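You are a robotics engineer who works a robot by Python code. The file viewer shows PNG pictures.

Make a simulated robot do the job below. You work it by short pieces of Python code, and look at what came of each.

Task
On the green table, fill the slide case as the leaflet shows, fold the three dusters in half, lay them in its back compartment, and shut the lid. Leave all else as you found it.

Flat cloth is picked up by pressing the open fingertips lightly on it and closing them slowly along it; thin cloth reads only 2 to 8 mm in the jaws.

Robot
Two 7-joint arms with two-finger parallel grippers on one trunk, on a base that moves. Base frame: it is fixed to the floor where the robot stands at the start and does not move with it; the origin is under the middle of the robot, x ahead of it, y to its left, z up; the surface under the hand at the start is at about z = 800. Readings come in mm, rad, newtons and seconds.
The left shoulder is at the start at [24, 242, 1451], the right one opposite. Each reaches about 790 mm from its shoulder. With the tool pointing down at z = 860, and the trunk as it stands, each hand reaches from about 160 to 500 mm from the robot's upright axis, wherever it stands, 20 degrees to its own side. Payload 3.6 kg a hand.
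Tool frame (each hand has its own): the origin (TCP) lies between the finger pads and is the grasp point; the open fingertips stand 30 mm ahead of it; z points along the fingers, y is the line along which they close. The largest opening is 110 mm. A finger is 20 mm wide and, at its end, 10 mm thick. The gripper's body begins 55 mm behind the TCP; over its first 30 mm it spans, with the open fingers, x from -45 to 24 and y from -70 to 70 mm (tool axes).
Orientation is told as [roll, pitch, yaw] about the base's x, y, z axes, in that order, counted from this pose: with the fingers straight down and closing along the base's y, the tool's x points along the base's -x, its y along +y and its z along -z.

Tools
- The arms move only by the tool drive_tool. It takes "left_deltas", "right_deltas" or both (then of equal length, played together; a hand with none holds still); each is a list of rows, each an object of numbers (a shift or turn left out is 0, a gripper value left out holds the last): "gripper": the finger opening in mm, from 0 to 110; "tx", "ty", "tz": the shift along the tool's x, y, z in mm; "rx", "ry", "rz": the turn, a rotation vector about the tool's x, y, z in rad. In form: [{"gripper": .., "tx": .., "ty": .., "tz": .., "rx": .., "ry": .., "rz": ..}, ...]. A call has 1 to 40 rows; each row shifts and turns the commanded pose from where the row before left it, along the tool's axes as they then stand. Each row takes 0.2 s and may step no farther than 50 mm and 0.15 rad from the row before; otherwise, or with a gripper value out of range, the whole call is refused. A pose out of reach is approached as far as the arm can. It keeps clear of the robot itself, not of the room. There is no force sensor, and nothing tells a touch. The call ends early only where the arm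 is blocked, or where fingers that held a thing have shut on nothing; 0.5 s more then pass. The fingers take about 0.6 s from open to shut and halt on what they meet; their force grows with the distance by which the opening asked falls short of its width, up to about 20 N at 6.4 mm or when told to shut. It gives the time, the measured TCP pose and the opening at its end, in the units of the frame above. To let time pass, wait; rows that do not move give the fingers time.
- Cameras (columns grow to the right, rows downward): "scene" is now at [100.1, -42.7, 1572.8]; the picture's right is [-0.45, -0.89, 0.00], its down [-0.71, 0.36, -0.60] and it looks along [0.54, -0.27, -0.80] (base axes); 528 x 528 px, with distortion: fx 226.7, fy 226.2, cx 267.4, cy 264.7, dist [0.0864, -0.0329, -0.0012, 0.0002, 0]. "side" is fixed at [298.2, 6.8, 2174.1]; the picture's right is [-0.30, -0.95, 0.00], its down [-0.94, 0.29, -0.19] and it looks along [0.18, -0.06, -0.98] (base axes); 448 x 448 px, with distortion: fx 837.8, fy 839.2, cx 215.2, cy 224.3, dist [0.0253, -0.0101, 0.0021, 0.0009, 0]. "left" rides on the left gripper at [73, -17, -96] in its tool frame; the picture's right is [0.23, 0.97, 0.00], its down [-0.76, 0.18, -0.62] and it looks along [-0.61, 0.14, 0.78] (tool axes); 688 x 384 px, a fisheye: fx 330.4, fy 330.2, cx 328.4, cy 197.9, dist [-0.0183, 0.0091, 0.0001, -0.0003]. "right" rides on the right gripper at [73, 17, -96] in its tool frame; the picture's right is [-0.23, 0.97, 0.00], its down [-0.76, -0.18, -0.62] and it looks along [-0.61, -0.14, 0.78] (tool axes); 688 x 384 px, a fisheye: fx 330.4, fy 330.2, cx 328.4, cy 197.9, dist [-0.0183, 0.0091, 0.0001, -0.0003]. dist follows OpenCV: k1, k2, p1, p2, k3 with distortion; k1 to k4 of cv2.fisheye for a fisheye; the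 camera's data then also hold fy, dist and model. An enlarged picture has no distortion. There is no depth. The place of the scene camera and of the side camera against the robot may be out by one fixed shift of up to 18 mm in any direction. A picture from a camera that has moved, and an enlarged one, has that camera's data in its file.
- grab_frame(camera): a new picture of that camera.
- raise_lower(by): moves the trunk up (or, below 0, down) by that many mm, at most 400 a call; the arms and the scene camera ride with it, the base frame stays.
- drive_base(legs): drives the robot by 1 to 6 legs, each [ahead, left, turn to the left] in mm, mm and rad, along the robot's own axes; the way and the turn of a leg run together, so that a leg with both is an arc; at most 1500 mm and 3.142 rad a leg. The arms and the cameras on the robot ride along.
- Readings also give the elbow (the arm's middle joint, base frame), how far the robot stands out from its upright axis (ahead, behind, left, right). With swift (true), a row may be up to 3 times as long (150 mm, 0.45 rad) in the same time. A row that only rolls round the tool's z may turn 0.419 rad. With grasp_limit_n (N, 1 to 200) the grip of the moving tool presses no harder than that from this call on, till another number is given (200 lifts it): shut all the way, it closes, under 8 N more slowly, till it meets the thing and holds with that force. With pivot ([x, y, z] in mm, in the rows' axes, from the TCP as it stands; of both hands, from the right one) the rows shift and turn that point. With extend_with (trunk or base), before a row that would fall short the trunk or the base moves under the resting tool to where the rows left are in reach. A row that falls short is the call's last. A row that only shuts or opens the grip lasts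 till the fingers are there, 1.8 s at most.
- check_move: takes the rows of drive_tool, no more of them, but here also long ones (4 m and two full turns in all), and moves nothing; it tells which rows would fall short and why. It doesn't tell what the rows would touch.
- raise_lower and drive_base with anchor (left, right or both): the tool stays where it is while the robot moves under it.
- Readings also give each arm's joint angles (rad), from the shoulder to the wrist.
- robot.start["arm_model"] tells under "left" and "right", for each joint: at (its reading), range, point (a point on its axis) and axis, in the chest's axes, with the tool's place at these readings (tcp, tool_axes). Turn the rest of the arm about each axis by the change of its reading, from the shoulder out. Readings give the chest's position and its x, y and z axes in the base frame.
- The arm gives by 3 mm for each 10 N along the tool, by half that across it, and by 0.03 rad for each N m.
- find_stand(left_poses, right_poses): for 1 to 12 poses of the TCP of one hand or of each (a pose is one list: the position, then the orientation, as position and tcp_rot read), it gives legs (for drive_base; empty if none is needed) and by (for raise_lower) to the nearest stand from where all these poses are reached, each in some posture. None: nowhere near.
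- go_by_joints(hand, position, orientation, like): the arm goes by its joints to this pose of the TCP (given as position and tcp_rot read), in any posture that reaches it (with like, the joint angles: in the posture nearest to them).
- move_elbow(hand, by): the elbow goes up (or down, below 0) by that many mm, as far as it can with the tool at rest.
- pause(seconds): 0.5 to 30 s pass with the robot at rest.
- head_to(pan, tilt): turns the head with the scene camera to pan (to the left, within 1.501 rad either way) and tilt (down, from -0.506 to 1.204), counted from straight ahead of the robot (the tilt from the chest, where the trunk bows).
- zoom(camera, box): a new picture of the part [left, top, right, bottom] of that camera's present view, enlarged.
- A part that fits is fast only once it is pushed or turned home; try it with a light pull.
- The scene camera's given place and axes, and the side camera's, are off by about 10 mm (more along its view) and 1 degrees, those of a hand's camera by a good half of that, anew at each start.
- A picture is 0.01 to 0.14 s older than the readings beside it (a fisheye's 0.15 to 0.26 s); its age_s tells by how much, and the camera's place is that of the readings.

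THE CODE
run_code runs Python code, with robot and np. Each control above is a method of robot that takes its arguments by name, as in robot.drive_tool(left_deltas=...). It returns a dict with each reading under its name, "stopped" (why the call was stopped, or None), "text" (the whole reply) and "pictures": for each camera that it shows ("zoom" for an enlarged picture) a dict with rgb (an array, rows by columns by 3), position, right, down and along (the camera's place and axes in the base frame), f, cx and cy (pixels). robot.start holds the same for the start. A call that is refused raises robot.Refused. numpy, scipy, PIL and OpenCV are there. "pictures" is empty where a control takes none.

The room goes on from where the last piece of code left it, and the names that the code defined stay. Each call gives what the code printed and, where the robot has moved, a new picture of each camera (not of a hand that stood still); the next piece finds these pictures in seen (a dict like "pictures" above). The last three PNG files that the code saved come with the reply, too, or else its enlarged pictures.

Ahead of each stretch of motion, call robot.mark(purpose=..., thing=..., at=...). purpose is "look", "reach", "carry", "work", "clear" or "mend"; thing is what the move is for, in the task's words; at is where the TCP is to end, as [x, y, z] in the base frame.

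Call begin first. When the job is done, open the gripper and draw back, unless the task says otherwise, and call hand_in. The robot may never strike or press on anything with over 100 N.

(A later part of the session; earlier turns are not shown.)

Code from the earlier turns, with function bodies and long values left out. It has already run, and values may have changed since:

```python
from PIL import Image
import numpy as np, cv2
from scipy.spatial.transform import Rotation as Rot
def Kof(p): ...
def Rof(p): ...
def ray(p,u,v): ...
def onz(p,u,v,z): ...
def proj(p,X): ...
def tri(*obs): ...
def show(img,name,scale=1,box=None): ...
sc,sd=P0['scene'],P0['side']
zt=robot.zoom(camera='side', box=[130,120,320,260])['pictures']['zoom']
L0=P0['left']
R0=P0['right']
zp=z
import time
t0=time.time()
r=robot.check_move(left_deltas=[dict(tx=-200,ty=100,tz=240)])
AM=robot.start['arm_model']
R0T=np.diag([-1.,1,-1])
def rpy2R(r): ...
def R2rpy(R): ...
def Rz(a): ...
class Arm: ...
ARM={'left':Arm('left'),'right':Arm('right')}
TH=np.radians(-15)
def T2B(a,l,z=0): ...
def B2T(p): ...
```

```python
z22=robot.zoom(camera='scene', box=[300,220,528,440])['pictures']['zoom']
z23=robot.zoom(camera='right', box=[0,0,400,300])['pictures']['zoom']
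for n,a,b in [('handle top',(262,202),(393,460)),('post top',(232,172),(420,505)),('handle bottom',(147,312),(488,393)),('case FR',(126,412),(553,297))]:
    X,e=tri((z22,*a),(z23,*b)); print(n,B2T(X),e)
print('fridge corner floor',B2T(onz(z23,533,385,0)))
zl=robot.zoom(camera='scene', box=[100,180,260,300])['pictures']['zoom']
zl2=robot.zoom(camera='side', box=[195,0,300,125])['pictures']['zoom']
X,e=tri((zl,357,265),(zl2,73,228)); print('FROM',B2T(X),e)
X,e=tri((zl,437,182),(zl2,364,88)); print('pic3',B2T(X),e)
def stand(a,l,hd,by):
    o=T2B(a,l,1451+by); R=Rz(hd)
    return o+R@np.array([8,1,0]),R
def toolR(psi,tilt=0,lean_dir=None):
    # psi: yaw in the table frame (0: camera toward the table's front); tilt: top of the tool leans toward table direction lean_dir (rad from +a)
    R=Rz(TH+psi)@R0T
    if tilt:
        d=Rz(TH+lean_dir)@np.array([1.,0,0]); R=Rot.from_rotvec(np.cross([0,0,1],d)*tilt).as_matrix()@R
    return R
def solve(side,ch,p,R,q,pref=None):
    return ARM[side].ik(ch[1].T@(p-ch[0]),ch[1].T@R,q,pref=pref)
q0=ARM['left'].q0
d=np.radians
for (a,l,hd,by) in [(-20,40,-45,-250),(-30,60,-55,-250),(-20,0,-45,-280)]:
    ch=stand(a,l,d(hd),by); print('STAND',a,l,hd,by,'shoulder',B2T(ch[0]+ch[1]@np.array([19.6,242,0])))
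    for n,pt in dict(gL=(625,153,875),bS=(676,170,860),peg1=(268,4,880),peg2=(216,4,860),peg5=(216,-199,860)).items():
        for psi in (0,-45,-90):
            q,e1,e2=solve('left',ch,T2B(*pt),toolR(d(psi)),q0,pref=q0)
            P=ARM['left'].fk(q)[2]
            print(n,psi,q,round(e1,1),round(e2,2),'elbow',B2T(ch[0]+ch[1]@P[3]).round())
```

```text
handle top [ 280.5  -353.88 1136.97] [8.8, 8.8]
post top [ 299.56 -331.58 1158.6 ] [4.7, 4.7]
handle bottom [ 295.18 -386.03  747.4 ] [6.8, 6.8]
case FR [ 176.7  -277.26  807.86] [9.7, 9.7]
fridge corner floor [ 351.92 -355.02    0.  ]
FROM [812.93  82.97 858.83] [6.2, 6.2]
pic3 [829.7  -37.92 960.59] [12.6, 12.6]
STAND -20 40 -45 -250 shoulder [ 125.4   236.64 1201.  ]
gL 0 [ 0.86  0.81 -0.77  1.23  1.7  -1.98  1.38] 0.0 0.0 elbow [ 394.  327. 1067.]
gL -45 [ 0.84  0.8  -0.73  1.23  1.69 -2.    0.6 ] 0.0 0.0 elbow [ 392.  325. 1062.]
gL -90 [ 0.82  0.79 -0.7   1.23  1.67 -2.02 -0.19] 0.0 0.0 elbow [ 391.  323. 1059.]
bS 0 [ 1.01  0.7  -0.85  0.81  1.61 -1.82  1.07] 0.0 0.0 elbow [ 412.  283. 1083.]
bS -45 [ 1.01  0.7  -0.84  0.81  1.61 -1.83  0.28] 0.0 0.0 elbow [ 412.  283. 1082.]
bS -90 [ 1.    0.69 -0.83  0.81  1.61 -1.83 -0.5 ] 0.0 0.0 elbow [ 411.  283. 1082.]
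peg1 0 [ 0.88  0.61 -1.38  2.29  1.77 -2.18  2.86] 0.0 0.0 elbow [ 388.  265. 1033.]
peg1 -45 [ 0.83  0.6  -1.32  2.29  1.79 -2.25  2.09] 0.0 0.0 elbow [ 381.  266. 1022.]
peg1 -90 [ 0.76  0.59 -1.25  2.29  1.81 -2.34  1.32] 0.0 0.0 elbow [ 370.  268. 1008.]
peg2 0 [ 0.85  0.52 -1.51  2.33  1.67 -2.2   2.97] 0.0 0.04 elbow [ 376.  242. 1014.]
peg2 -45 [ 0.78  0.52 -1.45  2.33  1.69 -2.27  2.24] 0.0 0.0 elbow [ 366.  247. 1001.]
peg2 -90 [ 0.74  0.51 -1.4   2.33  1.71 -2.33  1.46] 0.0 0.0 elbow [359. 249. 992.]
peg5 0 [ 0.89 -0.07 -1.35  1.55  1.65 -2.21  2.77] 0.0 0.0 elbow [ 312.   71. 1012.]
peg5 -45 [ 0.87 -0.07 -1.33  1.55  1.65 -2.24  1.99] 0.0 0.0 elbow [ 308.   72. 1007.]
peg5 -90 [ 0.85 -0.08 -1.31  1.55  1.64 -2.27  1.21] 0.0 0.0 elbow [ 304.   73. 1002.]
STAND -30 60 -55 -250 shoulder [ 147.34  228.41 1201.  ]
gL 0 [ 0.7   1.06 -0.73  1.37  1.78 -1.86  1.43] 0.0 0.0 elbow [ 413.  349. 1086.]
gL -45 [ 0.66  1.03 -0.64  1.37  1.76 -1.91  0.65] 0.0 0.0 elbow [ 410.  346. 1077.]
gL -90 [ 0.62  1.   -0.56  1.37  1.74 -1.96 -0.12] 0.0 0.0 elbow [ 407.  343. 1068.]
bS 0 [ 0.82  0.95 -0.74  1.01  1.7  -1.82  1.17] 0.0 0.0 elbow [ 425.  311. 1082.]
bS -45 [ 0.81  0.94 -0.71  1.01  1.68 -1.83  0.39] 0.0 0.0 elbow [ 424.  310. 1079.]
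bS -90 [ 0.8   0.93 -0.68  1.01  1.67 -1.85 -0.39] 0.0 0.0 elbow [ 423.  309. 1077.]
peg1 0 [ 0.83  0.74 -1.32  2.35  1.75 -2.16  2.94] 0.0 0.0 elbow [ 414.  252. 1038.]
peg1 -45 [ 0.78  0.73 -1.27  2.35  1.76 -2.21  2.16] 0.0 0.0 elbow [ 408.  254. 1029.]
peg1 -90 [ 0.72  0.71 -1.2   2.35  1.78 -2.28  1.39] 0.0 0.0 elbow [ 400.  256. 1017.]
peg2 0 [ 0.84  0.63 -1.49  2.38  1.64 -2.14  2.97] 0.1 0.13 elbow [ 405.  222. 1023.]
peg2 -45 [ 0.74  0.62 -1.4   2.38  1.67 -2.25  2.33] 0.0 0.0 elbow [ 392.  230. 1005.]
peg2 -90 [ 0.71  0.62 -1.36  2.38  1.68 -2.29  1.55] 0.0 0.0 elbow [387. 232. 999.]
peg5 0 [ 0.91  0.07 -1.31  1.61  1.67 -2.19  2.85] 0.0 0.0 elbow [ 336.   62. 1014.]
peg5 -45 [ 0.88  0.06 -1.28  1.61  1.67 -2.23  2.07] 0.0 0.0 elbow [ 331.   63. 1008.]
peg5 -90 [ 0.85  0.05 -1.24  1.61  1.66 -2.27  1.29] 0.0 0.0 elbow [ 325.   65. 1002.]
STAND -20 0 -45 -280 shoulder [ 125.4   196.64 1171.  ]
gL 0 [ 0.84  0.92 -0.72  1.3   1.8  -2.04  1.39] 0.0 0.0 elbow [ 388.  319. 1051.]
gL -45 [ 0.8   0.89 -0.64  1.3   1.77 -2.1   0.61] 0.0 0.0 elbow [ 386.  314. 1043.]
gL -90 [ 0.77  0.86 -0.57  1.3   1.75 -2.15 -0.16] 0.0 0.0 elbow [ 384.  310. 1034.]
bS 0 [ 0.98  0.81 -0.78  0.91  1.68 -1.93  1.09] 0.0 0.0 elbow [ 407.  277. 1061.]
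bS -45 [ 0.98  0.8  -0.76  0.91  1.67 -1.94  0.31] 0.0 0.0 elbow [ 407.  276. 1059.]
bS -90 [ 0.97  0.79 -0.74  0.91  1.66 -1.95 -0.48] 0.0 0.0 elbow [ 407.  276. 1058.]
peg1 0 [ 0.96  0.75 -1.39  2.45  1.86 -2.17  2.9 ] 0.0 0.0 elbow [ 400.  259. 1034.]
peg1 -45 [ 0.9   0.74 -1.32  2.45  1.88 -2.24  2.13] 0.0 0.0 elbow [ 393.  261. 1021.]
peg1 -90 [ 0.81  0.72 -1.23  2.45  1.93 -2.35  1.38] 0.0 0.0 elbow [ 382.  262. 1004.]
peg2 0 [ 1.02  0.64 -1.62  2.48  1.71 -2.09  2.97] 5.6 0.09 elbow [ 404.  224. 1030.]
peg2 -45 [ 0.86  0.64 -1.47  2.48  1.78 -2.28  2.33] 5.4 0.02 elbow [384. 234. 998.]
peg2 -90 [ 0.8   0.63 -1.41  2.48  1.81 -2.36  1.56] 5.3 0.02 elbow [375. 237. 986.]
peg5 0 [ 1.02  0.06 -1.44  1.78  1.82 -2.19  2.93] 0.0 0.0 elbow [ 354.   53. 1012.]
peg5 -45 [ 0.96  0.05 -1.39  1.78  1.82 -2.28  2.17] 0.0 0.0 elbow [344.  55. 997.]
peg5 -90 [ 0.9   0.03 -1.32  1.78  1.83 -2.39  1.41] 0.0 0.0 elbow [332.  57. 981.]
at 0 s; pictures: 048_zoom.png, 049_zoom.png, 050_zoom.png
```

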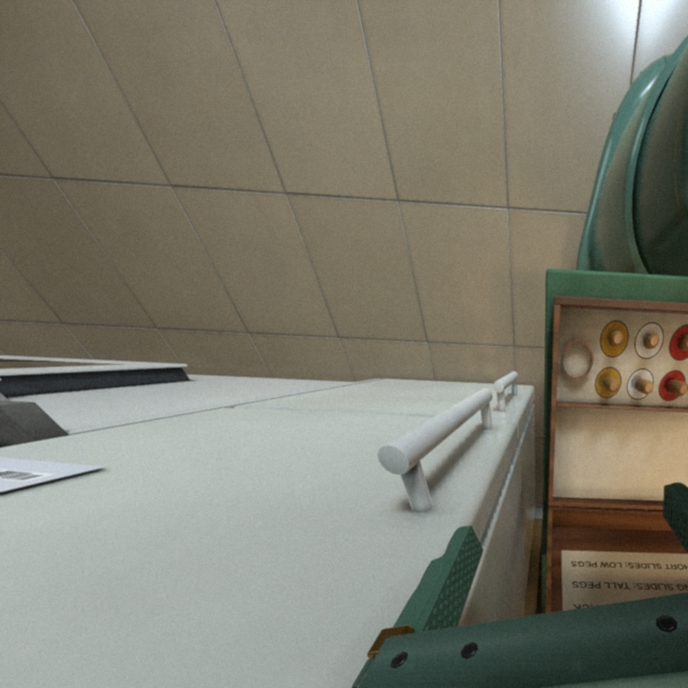

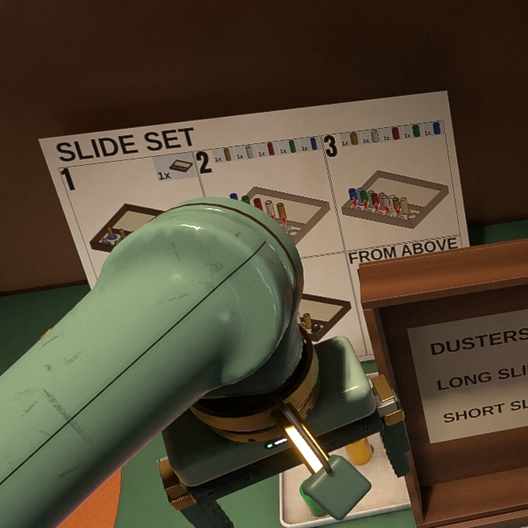

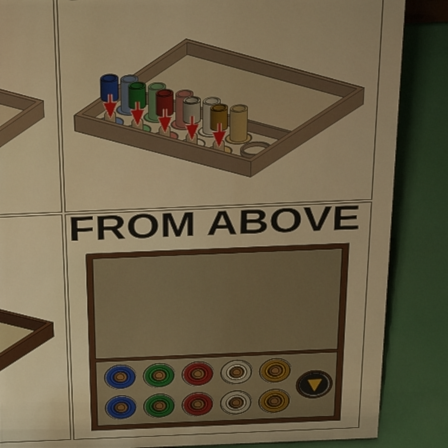

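```python
from scipy.spatial.transform import Slerp
ST=dict(robot.start); LOG=[]
CMD={}
def upd(r):
    for k,v in r.items():
        if k!='pictures': ST[k]=v
    return r
def pose(h): return np.array(ST[h+'_position'],float), rpy2R(ST[h+'_tcp_rot'])
def cur(h): return CMD.get(h) or pose(h)
def rang(A,B): return np.linalg.norm(Rot.from_matrix(A.T@B).as_rotvec())
def rint(A,B,t): return A@Rot.from_rotvec(Rot.from_matrix(A.T@B).as_rotvec()*t).as_matrix()
def W(p,R=None,g=None,v=200,r=30): return dict(p=np.array(p,float),R=R,g=g,v=v,r=r)
def dense(p0,R0_,g0,wps):
    pts=[dict(p=p0,R=R0_,g=g0,v=0,r=0)]
    for w in wps:
        w=dict(w)
        if w['R'] is None: w['R']=pts[-1]['R']
        if w['g'] is None: w['g']=pts[-1]['g']
        pts.append(w)
    n=len(pts); Ls=[max(np.linalg.norm(pts[i+1]['p']-pts[i]['p']),1e-6) for i in range(n-1)]
    def at(i,t):
        a,b=pts[i],pts[i+1]; return (a['p']*(1-t)+b['p']*t, rint(a['R'],b['R'],t), a['g']*(1-t)+b['g']*t, b['v'])
    out=[]
    for i in range(n-1):
        t0=min(pts[i]['r']/Ls[i],0.5) if i>0 else 0
        t1=1-min(pts[i+1]['r']/Ls[i],0.5) if i<n-2 else 1
        for t in np.linspace(t0,t1,40): out.append(at(i,t))
        if i<n-2 and pts[i+1]['r']>0:
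            A=at(i,t1);B=at(i,1);C=at(i+1,min(pts[i+1]['r']/Ls[i+1],0.5))
            for t in np.linspace(0,1,22)[1:-1]:
                out.append(((1-t)**2*A[0]+2*t*(1-t)*B[0]+t*t*C[0], rint(rint(A[1],B[1],t),rint(B[1],C[1],t),t),(1-t)**2*A[2]+2*t*(1-t)*B[2]+t*t*C[2],A[3]*(1-t)+C[3]*t))
    return out
def timed(D,acc=450,wmax=0.68):
    K=[D[0]]
    for x in D[1:]:
        if np.linalg.norm(x[0]-K[-1][0])+300*rang(K[-1][1],x[1])>1e-3: K.append(x)
    D=K
    if len(D)<2: return D+D,np.array([0,0.2])
    ds=np.array([max(np.linalg.norm(D[i+1][0]-D[i][0]),rang(D[i][1],D[i+1][1])*D[i+1][3]/wmax) for i in range(len(D)-1)])
    v=np.array([x[3] for x in D],float); v[0]=min(v[0],25); v[-1]=min(v[-1],15)
    for i in range(len(ds)): v[i+1]=min(v[i+1],np.sqrt(v[i]**2+2*acc*ds[i]))
    for i in range(len(ds)-1,-1,-1): v[i]=min(v[i],np.sqrt(v[i+1]**2+2*acc*ds[i]))
    return D,np.r_[0,np.cumsum(2*ds/(v[1:]+v[:-1]))]
def sample(D,T,N):
    out=[]
    for t in np.linspace(0,T[-1],N+1)[1:]:
        i=min(np.searchsorted(T,t,side='right')-1,len(T)-2); s=min(1,(t-T[i])/max(T[i+1]-T[i],1e-9))
        out.append((D[i][0]*(1-s)+D[i+1][0]*s,rint(D[i][1],D[i+1][1],s),D[i][2]*(1-s)+D[i+1][2]*s))
    return out
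GR={'left':110.,'right':110.}
def torows(h,S):
    p,R=cur(h); rows=[]; g0=GR[h]
    for pp,RR,g in S:
        t=R.T@(pp-p); w=Rot.from_matrix(R.T@RR).as_rotvec()
        row=dict(tx=float(t[0]),ty=float(t[1]),tz=float(t[2]),rx=float(w[0]),ry=float(w[1]),rz=float(w[2]))
        if abs(g-g0)>3.5 or (abs(g-g0)>1e-6 and abs(g-S[-1][2])<1e-6): row['gripper']=float(np.clip(g,0,110)); g0=g
        rows.append(row); p,R=pp,RR
    return rows
def plan(**kw):
    TD={h:timed(dense(*cur(h),GR[h],w)) for h,w in kw.items()}
    N=max(1,int(np.ceil(max(T[-1] for D,T in TD.values())/0.2)))
    return {h:sample(D,T,N) for h,(D,T) in TD.items()}
def brief(r=None):
    for h in('left','right'):
        p,R=pose(h); print(h,'T',B2T(p).round(1),'rpy',np.array(ST[h+'_tcp_rot']),'g',ST[h+'_gripper_width'],'q',np.array(ST[h+'_joint angles']),'elbT',B2T(ST[h+'_elbow']).round())
    print('t',ST['t'],'stopped',ST['stopped'],'chest',ST['chest position'],'base',ST['robot x, y, heading'])
def check(S):
    rows={h:torows(h,s) for h,s in S.items()}
    print(len(list(rows.values())[0]),'rows:',robot.check_move(**{h+'_deltas':x[:40] for h,x in rows.items()})['text'])
def play(S,**kw):
    N=len(list(S.values())[0]); r=None
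    for i in range(0,N,40):
        rows={h+'_deltas':torows(h,s[i:i+40]) for h,s in S.items()}
        r=upd(robot.drive_tool(**rows,**kw))
        for h,s in S.items():
            e=s[min(i+40,N)-1]; GR[h]=e[2]; CMD[h]=(e[0],e[1])
        if r['stopped']:
            print('STOPPED',r['stopped'],r['text']); CMD.clear(); break
    for h in S:
        if h in CMD:
            p,R=pose(h); print(h,'rows',N,'err',(p-CMD[h][0]).round(1),round(rang(R,CMD[h][1]),3))
    return r
def go(**kw): return play(plan(**kw))
def grip(h,g,n=1,**kw):
    r=upd(robot.drive_tool(**{h+'_deltas':[dict(gripper=float(g))]*n},**kw)); GR[h]=float(g); print('grip',h,ST[h+'_gripper_width'],r['stopped']); return r
def mark(purpose,thing,at): robot.mark(purpose=purpose,thing=thing,at=[float(x) for x in at])
S=plan(left=[W(T2B(430,200,1000),toolR(d(-90)),g=60)],
       right=[W(T2B(235,-250,1195),rpy2R([0,0,0.1]),g=60),W(T2B(60,-400,1200),toolR(d(110)),g=40)])
check(S)
for h in S:
    q=ARM[h].q0; ch=(np.array(ST['chest position']),np.array(ST['chest axes']).T)
    for p,R,g in S[h][::3]+[S[h][-1]]:
        q,e1,e2=solve(h,ch,p,R,q); print(h,B2T(p).round(),q,round(e1,1))
```

```text
16 rows: right hand would fall short: row 1, 2, 3, 4, 5, 6, 7, 8, 9, 10, 11, 12, 13, 14, 15, 16 (row 1: joint 4 at its end (1 is at the shoulder); short by 8.0 mm and 0.017 rad; the last pose is in reach with the trunk moved by 150.0 mm; with extend_with the robot looks for a place from which the rows are in reach)
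left [ 402.  102. 1107.] [ 0.91  0.1  -1.16  1.46  1.62 -2.18  1.86] 0.0
left [ 408.  122. 1086.] [ 0.87  0.13 -1.14  1.42  1.54 -2.12  1.4 ] 0.0
left [ 414.  143. 1062.] [ 0.84  0.15 -1.12  1.36  1.47 -2.03  0.88] 0.0
left [ 420.  165. 1039.] [ 0.83  0.18 -1.13  1.29  1.41 -1.92  0.37] 0.0
left [ 426.  186. 1016.] [ 0.83  0.19 -1.14  1.2   1.37 -1.81 -0.13] 0.0
left [ 430.  200. 1000.] [ 0.83  0.19 -1.16  1.13  1.35 -1.73 -0.47] 0.0
left [ 430.  200. 1000.] [ 0.83  0.19 -1.16  1.13  1.35 -1.73 -0.47] 0.0
right [ 303. -263. 1183.] [-0.    1.57 -0.35  2.48  1.76 -1.64  1.48] 19.6
right [ 218. -265. 1195.] [ 0.16  2.16 -0.79  2.48  1.38 -1.01  1.22] 174.3
right [ 174. -302. 1197.] [ 0.34  2.54 -1.25  2.48  1.2  -0.68  0.47] 233.8
right [ 131. -339. 1198.] [ 0.32  2.54 -1.6   2.48  0.84 -0.53 -0.  ] 199.8
right [  88. -376. 1199.] [ 0.24  2.54 -1.88  2.48  0.29 -0.33 -0.22] 151.7
right [  60. -400. 1200.] [ 0.25  2.54 -2.05  2.48 -0.08 -0.24 -0.28] 110.6
right [  60. -400. 1200.] [ 0.23  2.54 -2.04  2.48 -0.19 -0.24 -0.17] 112.6
at 0 s; pictures: scene, side
```

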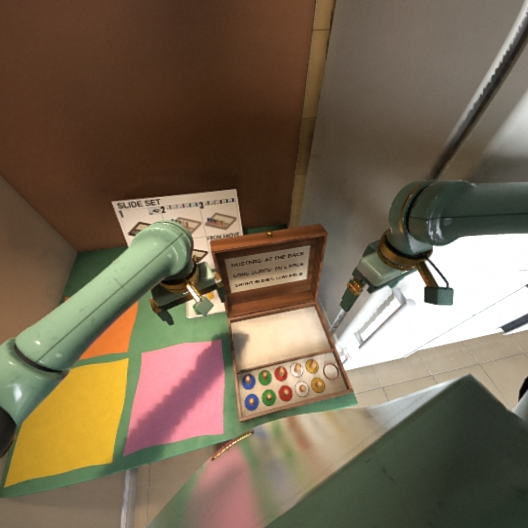

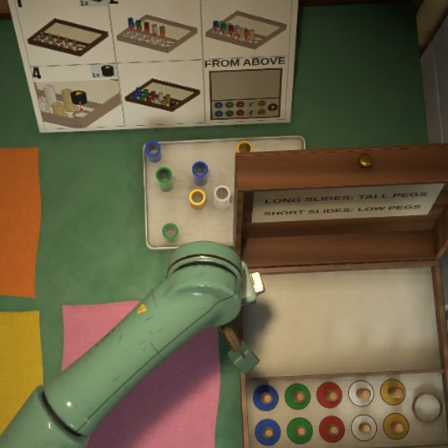

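```python
mark('reach','long green slide',T2B(625,153,875))
r=go(left=[W(T2B(430,200,1000),toolR(d(-90)),g=60)])
brief()
VIEWS={}
print(r['pictures'].keys())
r=upd(robot.drive_base(legs=[[-16,64,0],[0,0,-0.905]],anchor='left')); CMD.clear()
print(r['text']); brief()
```

```text
left rows 16 err [-0.6  0.  -0.6] 0.002
left T [429.4 199.8 999.4] rpy [ 0.    0.   -1.83] g 61.0 q [ 0.84  0.2  -1.18  1.13  1.36 -1.72 -0.47] elbT [ 180.  335. 1249.]
right T [ 314.6 -265.2 1180.7] rpy [ 0.    0.01 -0.  ] g 110.0 q [ 0.02  1.52 -0.35  2.5   1.79 -1.69  1.48] elbT [ 193. -521. 1427.]
t 3.6 stopped None chest [4.9, -0.4, 1451.1] base [-3.4, -1.5, -0.003]
dict_keys([])
t: 12.8
left_position: [466.6, 82.2, 999.8]
left_tcp_rot: [0.0, 0.002, -1.834]
left_gripper_width: 61.0
left_joint angles: [0.283, 1.232, -0.949, 1.897, 1.353, -1.304, 0.11]
left_elbow: [444.1, 332.1, 1334.0]
right_position: [-136.2, -329.2, 1180.8]
right_tcp_rot: [0.0, 0.01, -0.906]
right_gripper_width: 110.0
right_joint angles: [0.019, 1.525, -0.347, 2.498, 1.789, -1.693, 1.477]
right_elbow: [-418.9, -319.0, 1426.9]
trunk travel left (down, up): [-565.0, 199.0]
robot x, y, heading: [-19.1, 65.0, -0.906]
stands out: [340.0, 320.0, 600.0, 620.0]
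chest position: [-13.7, 60.2, 1451.1]
chest axes: [[0.6184, -0.7858, -0.0123], [0.7858, 0.6184, 0.0], [0.0076, -0.0097, 0.9999]]
head pan, tilt: [-0.468, 0.925]
left T [429.4 200.2 999.8] rpy [ 0.    0.   -1.83] g 61.0 q [ 0.28  1.23 -0.95  1.9   1.35 -1.3   0.11] elbT [ 343.  436. 1334.]
right T [ -46.4 -353.2 1180.8] rpy [ 0.    0.01 -0.91] g 110.0 q [ 0.02  1.52 -0.35  2.5   1.79 -1.69  1.48] elbT [-322. -417. 1427.]
t 12.8 stopped None chest [-13.7, 60.2, 1451.1] base [-19.1, 65.0, -0.906]
at 13 s; pictures: scene, right, left, side
```

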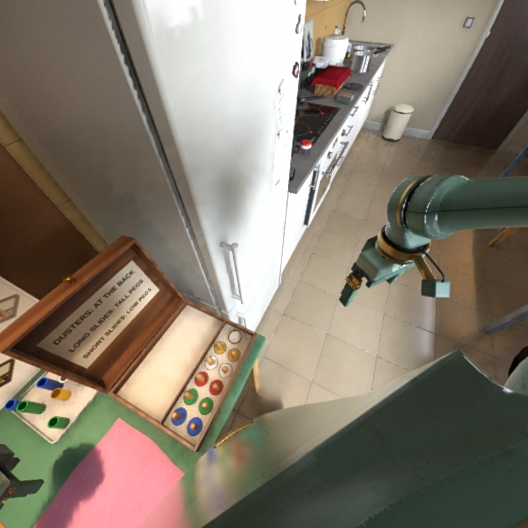

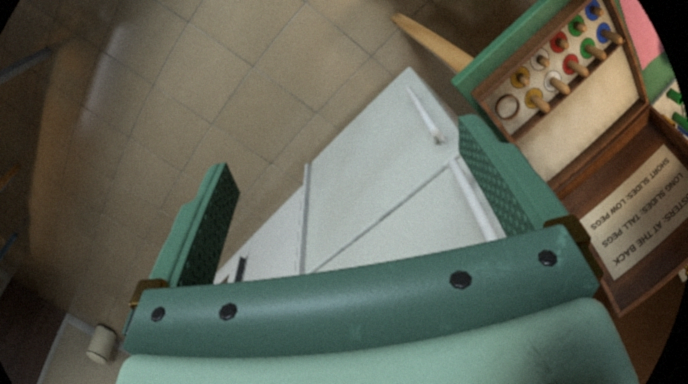

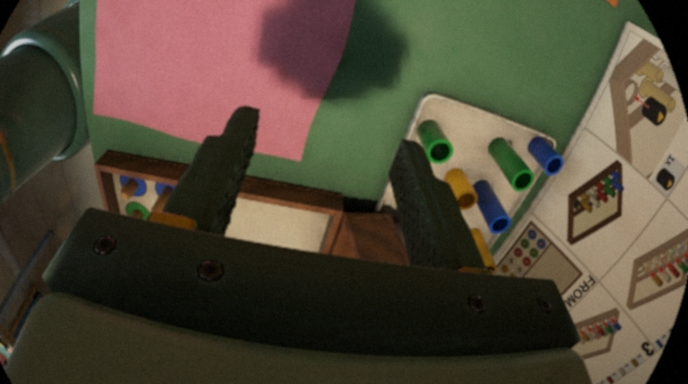

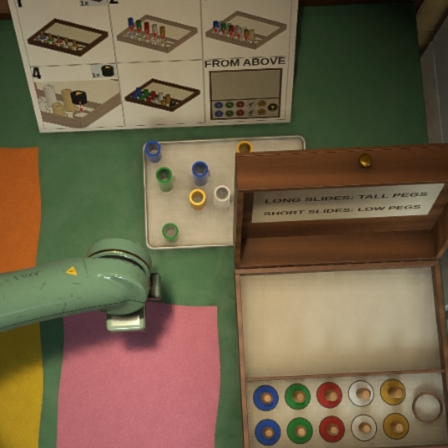

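```python
V1=dict(seen); 
zz=robot.zoom(camera='left', box=[0,0,200,260])['pictures']['zoom']
zz2=robot.zoom(camera='left', box=[380,80,590,290])['pictures']['zoom']
zz3=robot.zoom(camera='scene', box=[0,350,130,480])['pictures']['zoom']
for u,v in [(78,50),(84,100),(82,145),(20,50),(5,200)]:
    o,dd=ray(V1['left'],u,v); print(B2T(o),B2T(dd),B2T(onz(V1['left'],u,v,800)))
```

```text
[ 412.81  272.22 1096.2 ] [-0.63 -0.23 -0.74] [159.56 179.47 800.  ]
[ 412.81  272.22 1096.2 ] [-0.6  -0.37 -0.71] [162.12 119.17 800.  ]
[ 412.81  272.22 1096.2 ] [-0.59 -0.48 -0.65] [146.6  55.9 800. ]
[ 412.81  272.22 1096.2 ] [-0.76 -0.19 -0.63] [ 55.   180.28 800.  ]
[ 412.81  272.22 1096.2 ] [-0.74 -0.53 -0.43] [-97.05 -92.09 800.  ]
at 13 s; pictures: 056_zoom.png, 057_zoom.png, 058_zoom.png
```

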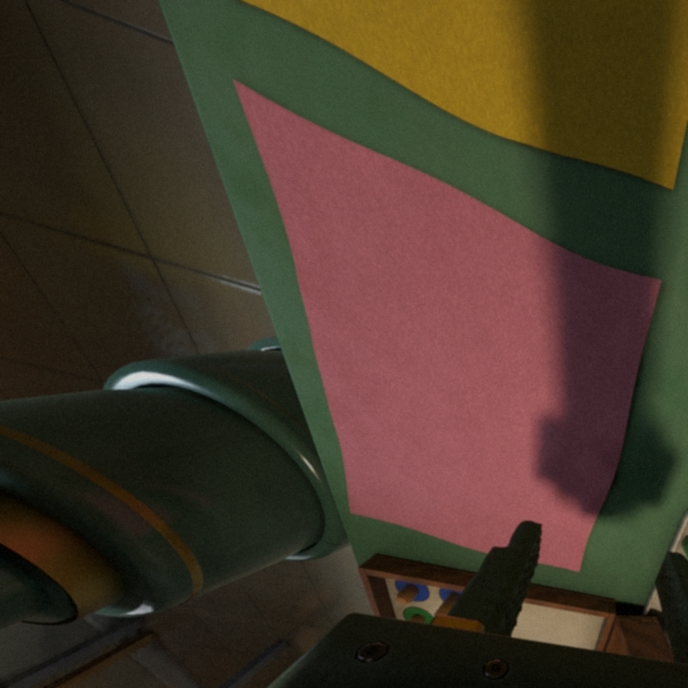

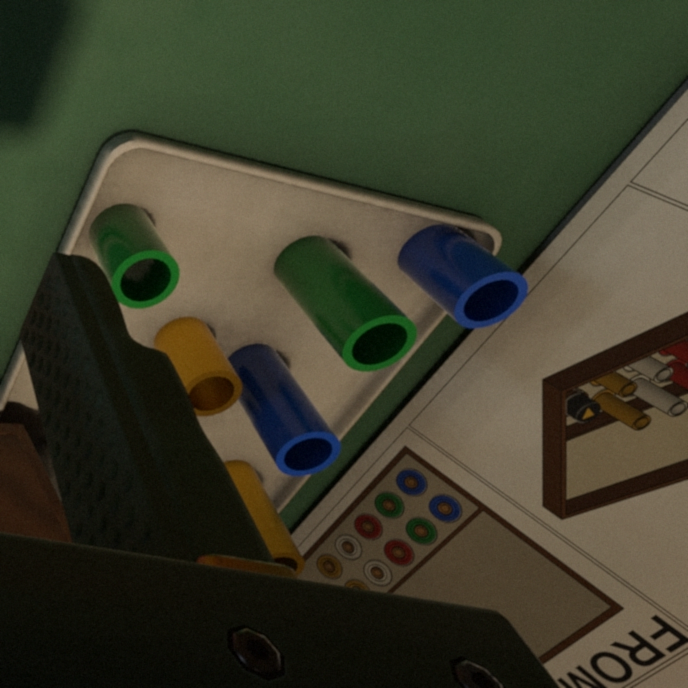

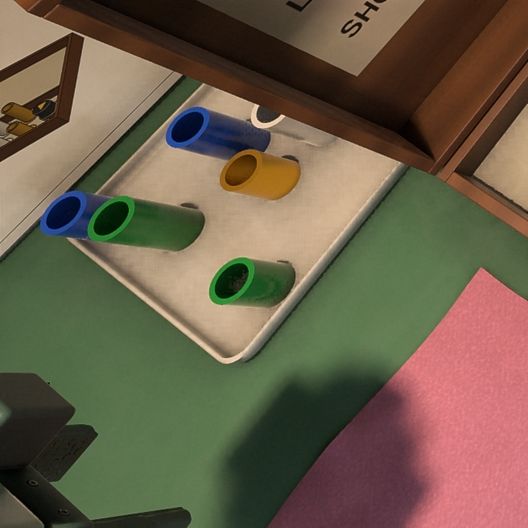

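```python
ZV=[]  # kept enlarged views for measuring
ZV+= [zz2,zz3]
r=upd(robot.raise_lower(by=-260,anchor='left')); CMD.clear()
brief(); print(ST['chest axes'])
```

```text
left T [ 429.3  200.6 1000.1] rpy [ 0.    0.   -1.84] g 61.0 q [ 0.63  1.9  -0.64  2.45  2.1  -1.5   0.19] elbT [ 334.  460. 1275.]
right T [ -38.7 -358.7  896.4] rpy [ 0.    0.13 -0.91] g 110.0 q [-0.09  1.57 -0.26  2.51  1.76 -1.63  1.46] elbT [-287. -444. 1175.]
t 17.4 stopped None chest [15.7, 23.3, 1192.0] base [-19.1, 65.0, -0.906]
[[0.6124, -0.7775, -0.1431], [0.7856, 0.6187, 0.0], [0.0885, -0.1124, 0.9897]]
at 17 s; pictures: scene, right, side
```

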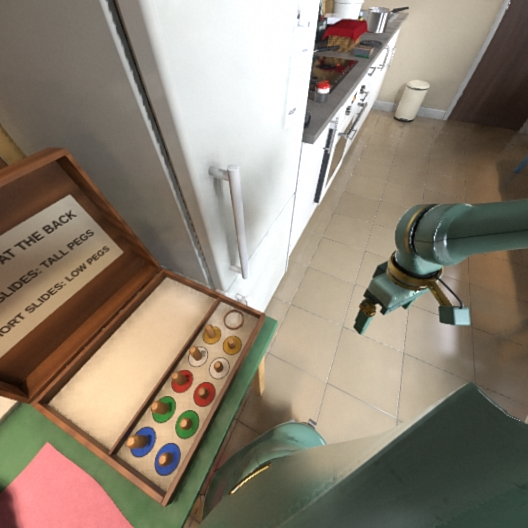

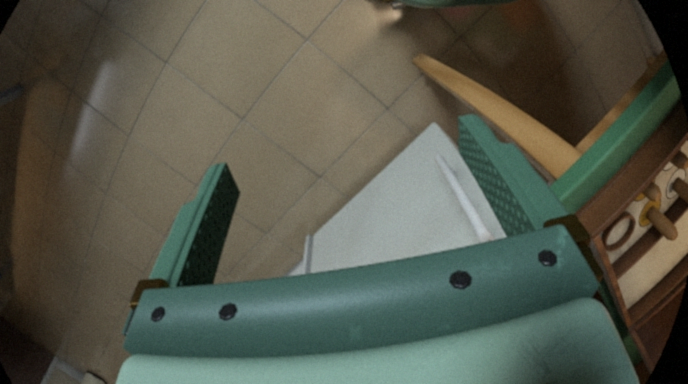

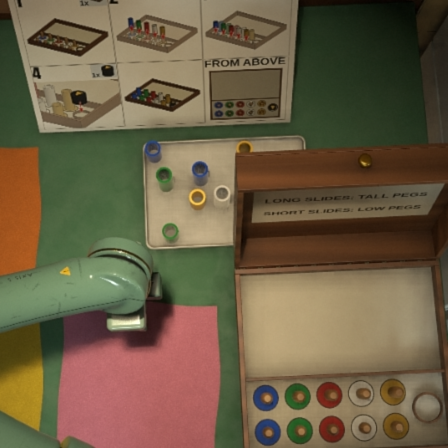

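```python
V2=dict(seen)
zpeg=robot.zoom(camera='scene', box=[110,295,260,490])['pictures']['zoom']
def chest(): return np.array(ST['chest position']),np.array(ST['chest axes']).T
mark('reach','long green slide',T2B(625,153,875))
S=plan(left=[W(T2B(625,160,960),toolR(d(-90),d(15),d(90)),g=60)])
check(S)
r=play(S); brief()
```

```text
7 rows: every row is in reach
left rows 7 err [ 0.9 -0.2 -0.2] 0.005
left T [625.9 160.  959.8] rpy [-0.   -0.26 -1.84] g 61.0 q [ 0.73  1.28 -0.5   1.61  2.08 -1.8  -0.2 ] elbT [ 407.  399. 1119.]
right T [ -38.  -359.8  896.1] rpy [-0.    0.13 -0.91] g 110.0 q [-0.08  1.53 -0.25  2.51  1.78 -1.69  1.48] elbT [-289. -442. 1164.]
t 19.2 stopped None chest [15.9, 23.3, 1191.9] base [-19.1, 65.0, -0.906]
at 19 s; pictures: scene, left, side, 061_zoom.png
```

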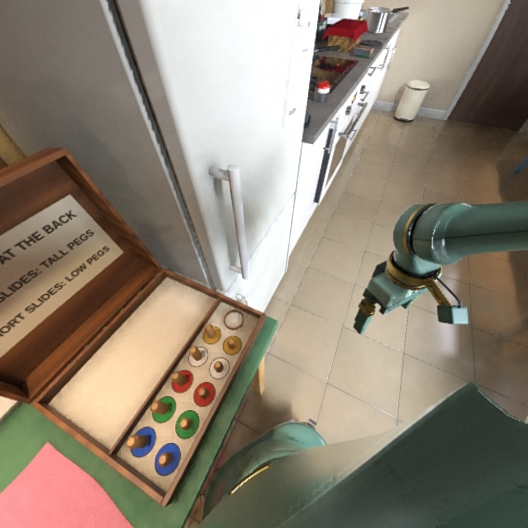

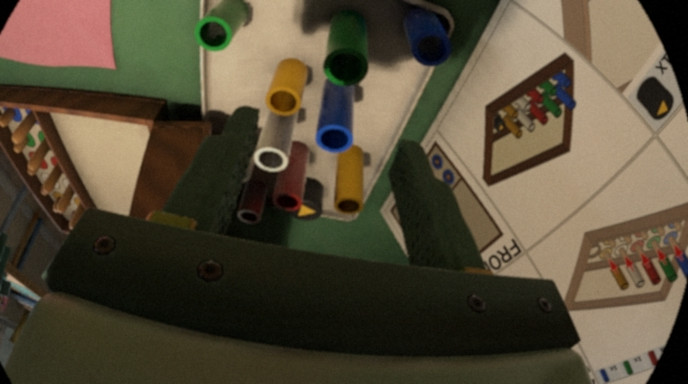

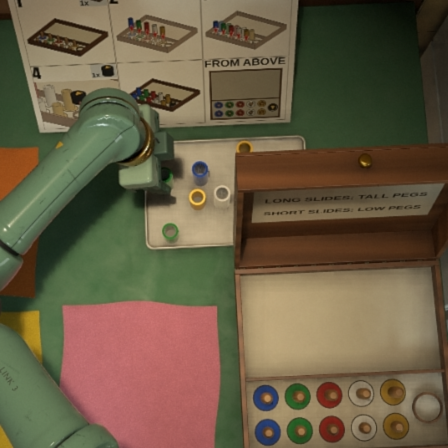

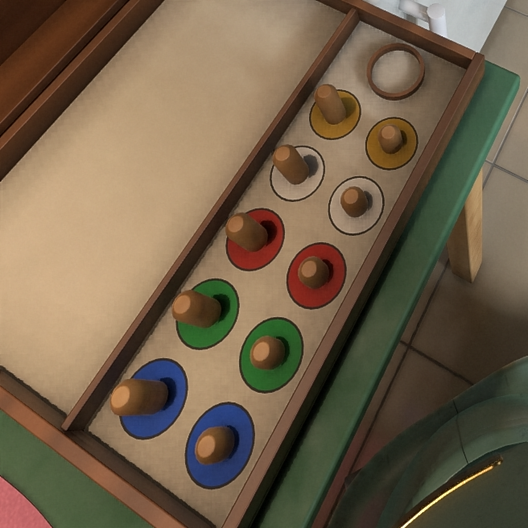

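```python
V3=dict(seen)
z3a=robot.zoom(camera='left', box=[225,120,375,250])['pictures']['zoom']
z3b=robot.zoom(camera='left', box=[185,0,465,200])['pictures']['zoom']
show(np.clip(255*(z3a['rgb']/255.)**0.55,0,255),'a.png',1.4)
show(z3b['rgb'],'b.png',1.4)
```

```text
at 19 s; pictures: a.png, b.png
```

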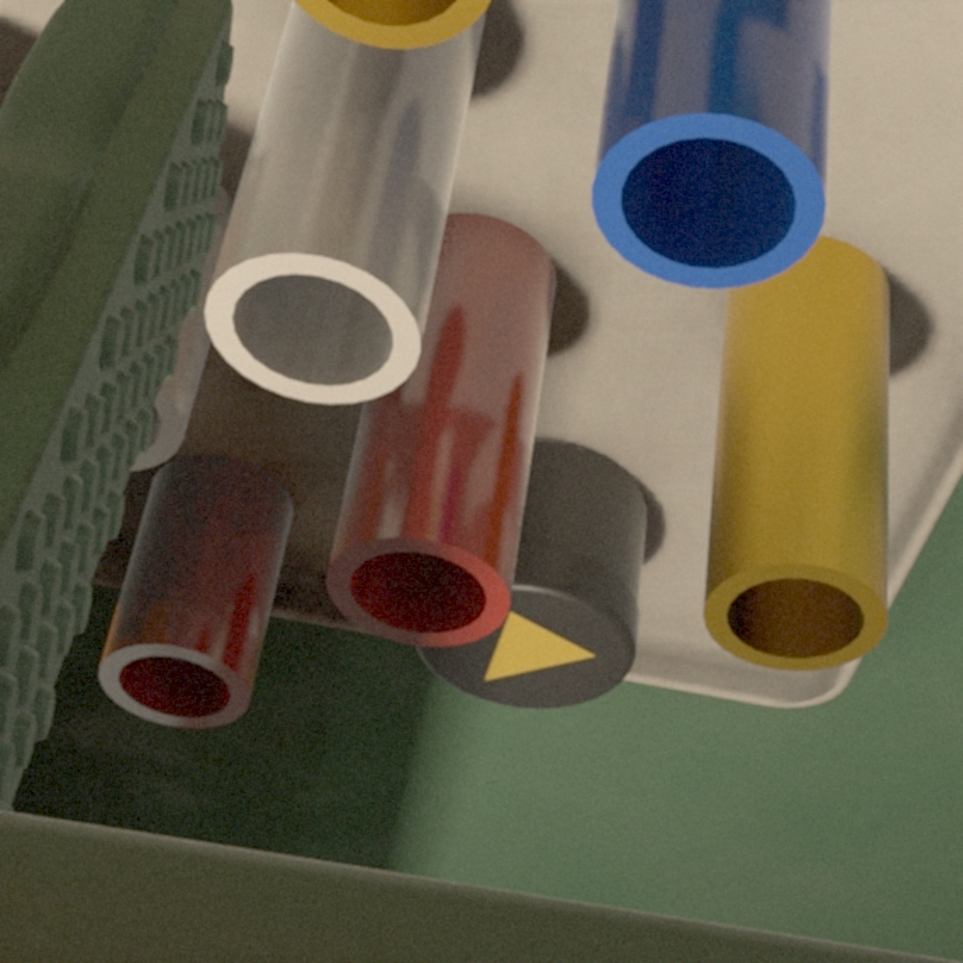

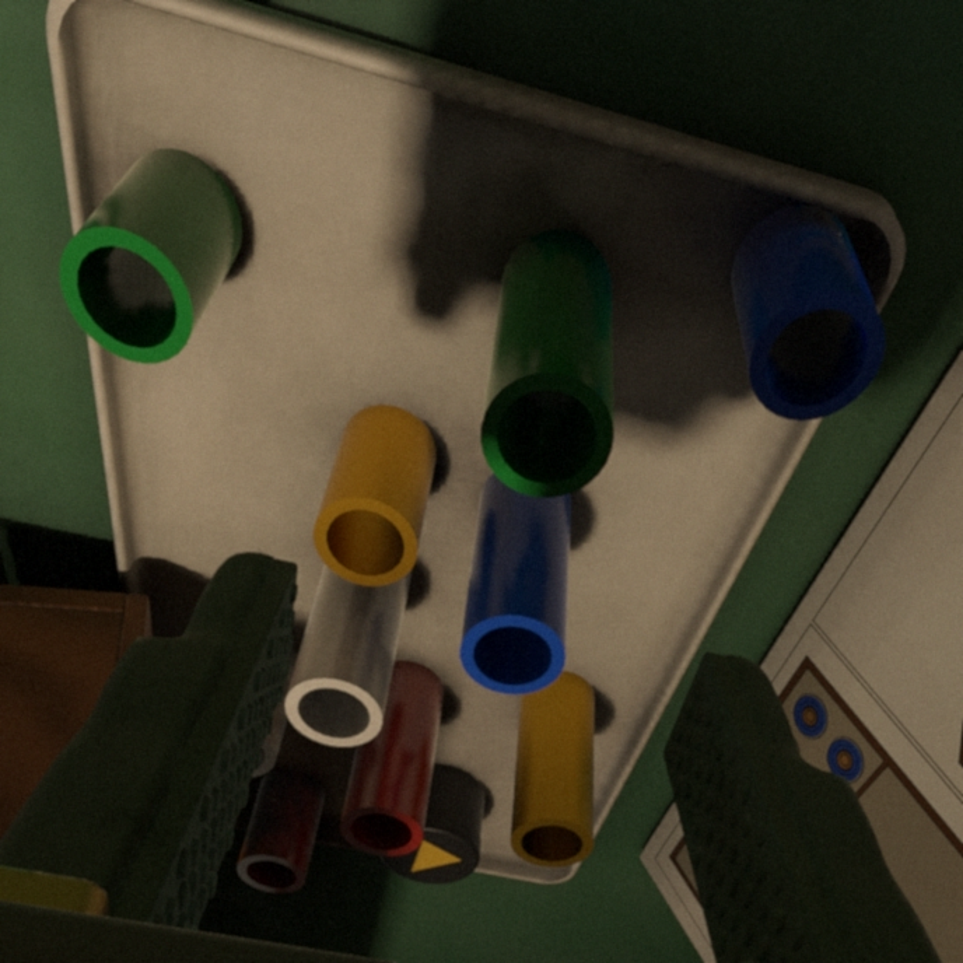

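```python
from scipy.optimize import least_squares
from scipy.ndimage import map_coordinates, gaussian_filter
from PIL import ImageDraw
def tag(p,h='left'):
    p['tool']=pose(h); return p
z3a['tool']=pose('left'); z3b['tool']=pose('left')
zz2['tool']=(np.array([466.6,82.2,999.8]),rpy2R([0,0.002,-1.834]))
L0['tool']=(np.array([413.4,-7.3,1110.1]),rpy2R([0,0,0]))
def circ(c,r,n=72,ax=None):
    t=np.linspace(0,2*np.pi,n,endpoint=False)
    if ax is None: e1,e2=np.array([1.,0,0]),np.array([0,1.,0])
    else:
        e1=np.cross(ax,[0.3,0.9,0.1]);e1/=np.linalg.norm(e1);e2=np.cross(ax,e1);e2/=np.linalg.norm(e2)
    return np.array(c)+r*(np.outer(np.cos(t),e1)+np.outer(np.sin(t),e2))
def prep(p):
    if 'img' not in p: p['img']=gaussian_filter(np.sqrt(p['rgb'].astype(float)+4),(1.2,1.2,0))
    return p['img']
def edges(p,uv,nrm,w):
    im=prep(p); s=np.arange(-w,w+0.01,0.25)
    X=uv[:,None,:]+nrm[:,None,:]*s[None,:,None]
    I=np.stack([map_coordinates(im[...,k],[X[...,1],X[...,0]],order=1,mode='nearest') for k in range(3)],-1)
    G=np.linalg.norm(I[:,4:]-I[:,:-4],axis=-1); ss=s[2:-2]
    j=(G*np.exp(-0.5*(ss/(1.2*w))**2)).argmax(1)
    ok=(uv[:,0]>2)&(uv[:,1]>2)&(uv[:,0]<im.shape[1]-3)&(uv[:,1]<im.shape[0]-3)
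    return uv+nrm*ss[j][:,None], G[np.arange(len(j)),j]*ok
def normals(uv):
    t=np.roll(uv,-1,0)-np.roll(uv,1,0); t/=np.linalg.norm(t,axis=1)[:,None]; return np.stack([t[:,1],-t[:,0]],1)
def fitring(p,c,radii,free='xyr',ws=(7,4,2.5,2),ax=None):
    c=np.array(c,float); radii=np.array(radii,float)
    def un(x):
        if free=='xyr': return np.r_[x[:2],c[2]],x[2:]
        if free=='xyz': return x,radii
        if free=='xy': return np.r_[x,c[2]],radii
    x={'xyr':np.r_[c[:2],radii],'xyz':c,'xy':c[:2]}[free]
    for w in ws:
        cc,rr=un(x); E=[]
        for r_ in rr:
            uv=proj(p,circ(cc,r_,ax=ax)); n=normals(uv); e,g=edges(p,uv,n,w); E.append((e,n,np.clip(g/0.5,0,1)))
        def f(x):
            cc,rr=un(x); return np.concatenate([((proj(p,circ(cc,r_,ax=ax))-e)*n).sum(1)*g for r_,(e,n,g) in zip(rr,E)])
        s=least_squares(f,x,loss='cauchy',f_scale=max(0.5,w/4)); x=s.x
    cc,rr=un(x); return cc,rr,float(np.median(np.abs(s.fun)))
def overlay(p,curves,name,scale=1.4,gam=0.6,pts=()):
    im=Image.fromarray(np.clip(255*(p['rgb']/255.)**gam,0,255).astype('uint8')); im=im.resize((int(im.width*scale),int(im.height*scale)),Image.BICUBIC); dr=ImageDraw.Draw(im)
    for C in curves:
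        for u,v in (proj(p,C)+0.5)*scale-0.5: dr.ellipse([u-.8,v-.8,u+.8,v+.8],fill=(0,255,255))
    for X in pts:
        u,v=(proj(p,X)[0]+0.5)*scale-0.5; dr.line([u-6,v,u+6,v],fill=(255,0,255)); dr.line([u,v-6,u,v+6],fill=(255,0,255))
    im.save(name)
HT={'L':868,'S':850}
obs3b={'gS':(126,293),'yS':(366,541),'wL':(334,712),'bL':(513,654),'gL':(547,435),'bS':(817,354),'yL':(553,843),'rL':(382,829),'rS':(272,872)}
obs1={'gS':(146,278),'bL':(308,452),'gL':(380,342),'bS':(492,298)}
F3={};F1={};cv=[]
for k,(u,v) in obs3b.items():
    F3[k]=fitring(z3b,onz(z3b,u/1.4,v/1.4,HT[k[1]]),[13.5,10.2],ws=(4,3,2,2)); print(k,B2T(F3[k][0]),F3[k][1],round(F3[k][2],2)); cv+=[circ(F3[k][0],r) for r in F3[k][1]]
overlay(z3b,cv,'a.png'); cv=[]
for k,(u,v) in obs1.items():
    F1[k]=fitring(zz2,onz(zz2,u,v,HT[k[1]]),[13.5,10.2],ws=(4,3,2,2)); print(k,B2T(F1[k][0]),F1[k][1],round(F1[k][2],2)); cv+=[circ(F1[k][0],r) for r in F1[k][1]]
    X,e=tri((zz2,*proj(zz2,F1[k][0])[0]),(z3b,*proj(z3b,F3[k][0])[0])); print('   tri',B2T(X),e)
    X,e=tri((L0,*S_[k])if False else (zz2,*proj(zz2,F1[k][0])[0]),(z3b,*proj(z3b,F3[k][0])[0]),(L0,*{'gS':(311,156),'bL':(246,202),'gL':(287,214),'bS':(285,231)}[k])); print('   tri3',B2T(X),e)
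overlay(zz2,cv,'b.png')
print('puck',B2T(onz(z3a,526/1.4,646/1.4,832)),'wS',B2T(onz(z3a,115/1.4,425/1.4,850)))
for p in (z3b,zz2,L0):
    t,R=p['tool']; print(R.T@(p['position']-t))
```

```text
gS [545.82 156.73 850.  ] [12.56  9.27] 0.07
yS [597.26 111.71 850.  ] [12.61  9.33] 0.21
wL [595.79  69.15 868.  ] [13.24  9.41] 0.24
bL [637.01 102.24 868.  ] [12.93  9.42] 0.24
gL [630.26 159.41 868.  ] [12.79  9.6 ] 0.22
bS [679.44 178.45 850.  ] [12.64  9.36] 0.22
yL [666.97  28.94 868.  ] [12.84  9.38] 0.21
rL [614.48  18.86 868.  ] [13.11  9.44] 0.23
rS [577.98 -46.43 850.  ] [13.06  9.  ] 0.24
gS [542.42 155.33 850.  ] [12.68  9.33] 0.23
   tri [544.39 154.   846.  ] [0.5, 0.5]
   tri3 [543.95 150.77 840.58] [3.1, 1.6, 2.4]
bL [638.33 100.7  868.  ] [13.16  9.46] 0.24
   tri [637.04 102.08 868.78] [0.6, 0.6]
   tri3 [638.61  97.8  863.57] [3.1, 0.9, 2.4]
gL [631.56 158.19 868.  ] [12.92  9.51] 0.23
   tri [630.21 159.36 869.07] [0.6, 0.6]
   tri3 [631.31 156.68 864.02] [3.0, 0.6, 2.5]
bS [678.16 177.19 850.  ] [12.9   9.34] 0.24
   tri [680.44 176.86 847.65] [0.5, 0.5]
   tri3 [683.71 174.09 841.36] [2.6, 1.1, 1.9]
puck [636.24 -42.7  832.  ] wS [568.27  21.23 850.  ]
[ 72.28 -16.93 -95.95]
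[ 72.22 -16.72 -96.26]
[ 72.9 -17.4 -96. ]
at 19 s; pictures: a.png, b.png
```

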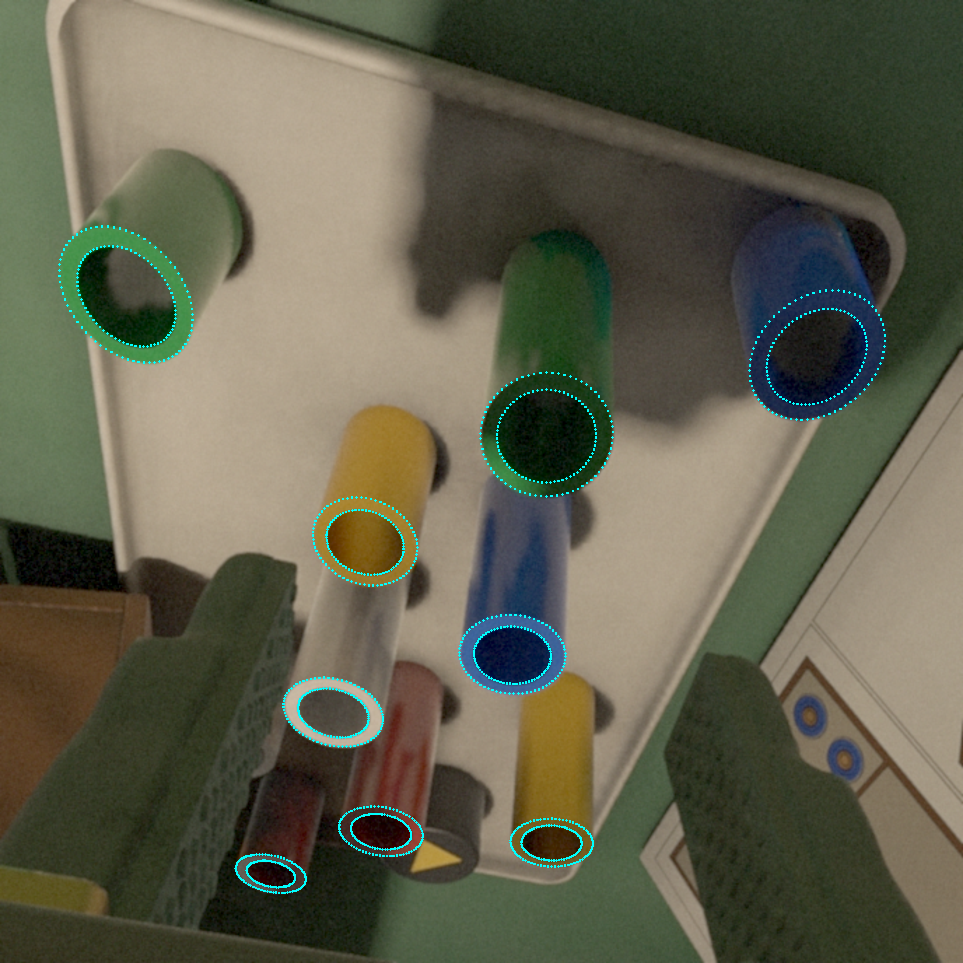

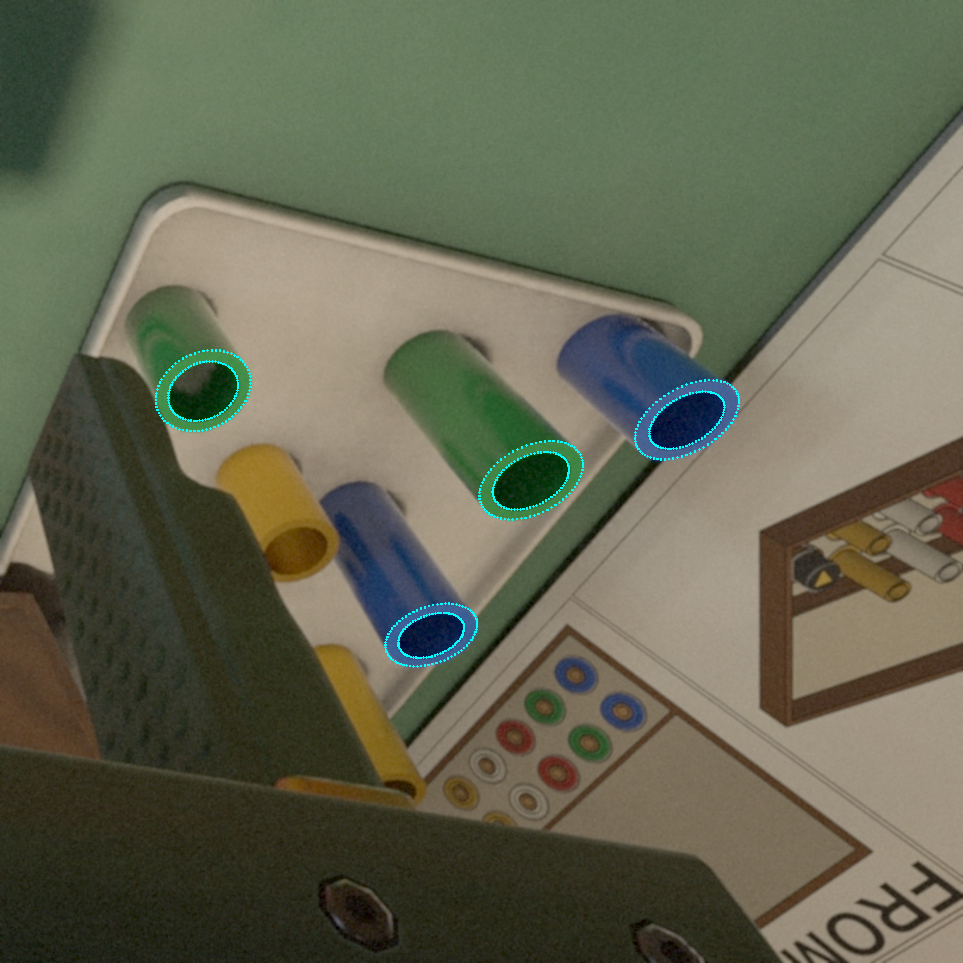

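```python
zf=tag(robot.zoom(camera='left', box=[170,70,490,310])['pictures']['zoom'])
t,R=pose('left'); g=61
def fbox(g):
    C=[]
    for s in(-1,1):
        for x in(-10,10):
            C.append([[x,s*g/2,zv] for zv in np.linspace(-20,30,26)])
            C.append([[x,s*(g/2+yv),30] for yv in np.linspace(0,10,8)])
        C.append([[xv,s*g/2,30] for xv in np.linspace(-10,10,12)])
    return [np.array(c,float) for c in C]
overlay(zf,[c@R.T+t for c in fbox(g)],'a.png',1.6,0.45,pts=[t])
zg1=tag(robot.zoom(camera='left', box=[70,190,250,310])['pictures']['zoom']); show(np.clip(255*(zg1['rgb']/255.)**0.45,0,255),'b.png')
zg2=tag(robot.zoom(camera='left', box=[430,240,590,340])['pictures']['zoom']); show(np.clip(255*(zg2['rgb']/255.)**0.45,0,255),'c.png')
print({k:v for k,v in zg1.items() if k not in('rgb','tool')})
```

```text
{'position': array([ 654.7,   88.5, 1033.6]), 'right': array([ 1.  , -0.04, -0.06]), 'down': array([ 0.02, -0.6 ,  0.8 ]), 'along': array([-0.07, -0.8 , -0.6 ]), 'f': 835.6, 'cx': 890.2, 'cy': 163.5, 'age_s': 0.167}
at 19 s; pictures: a.png, b.png, c.png
```

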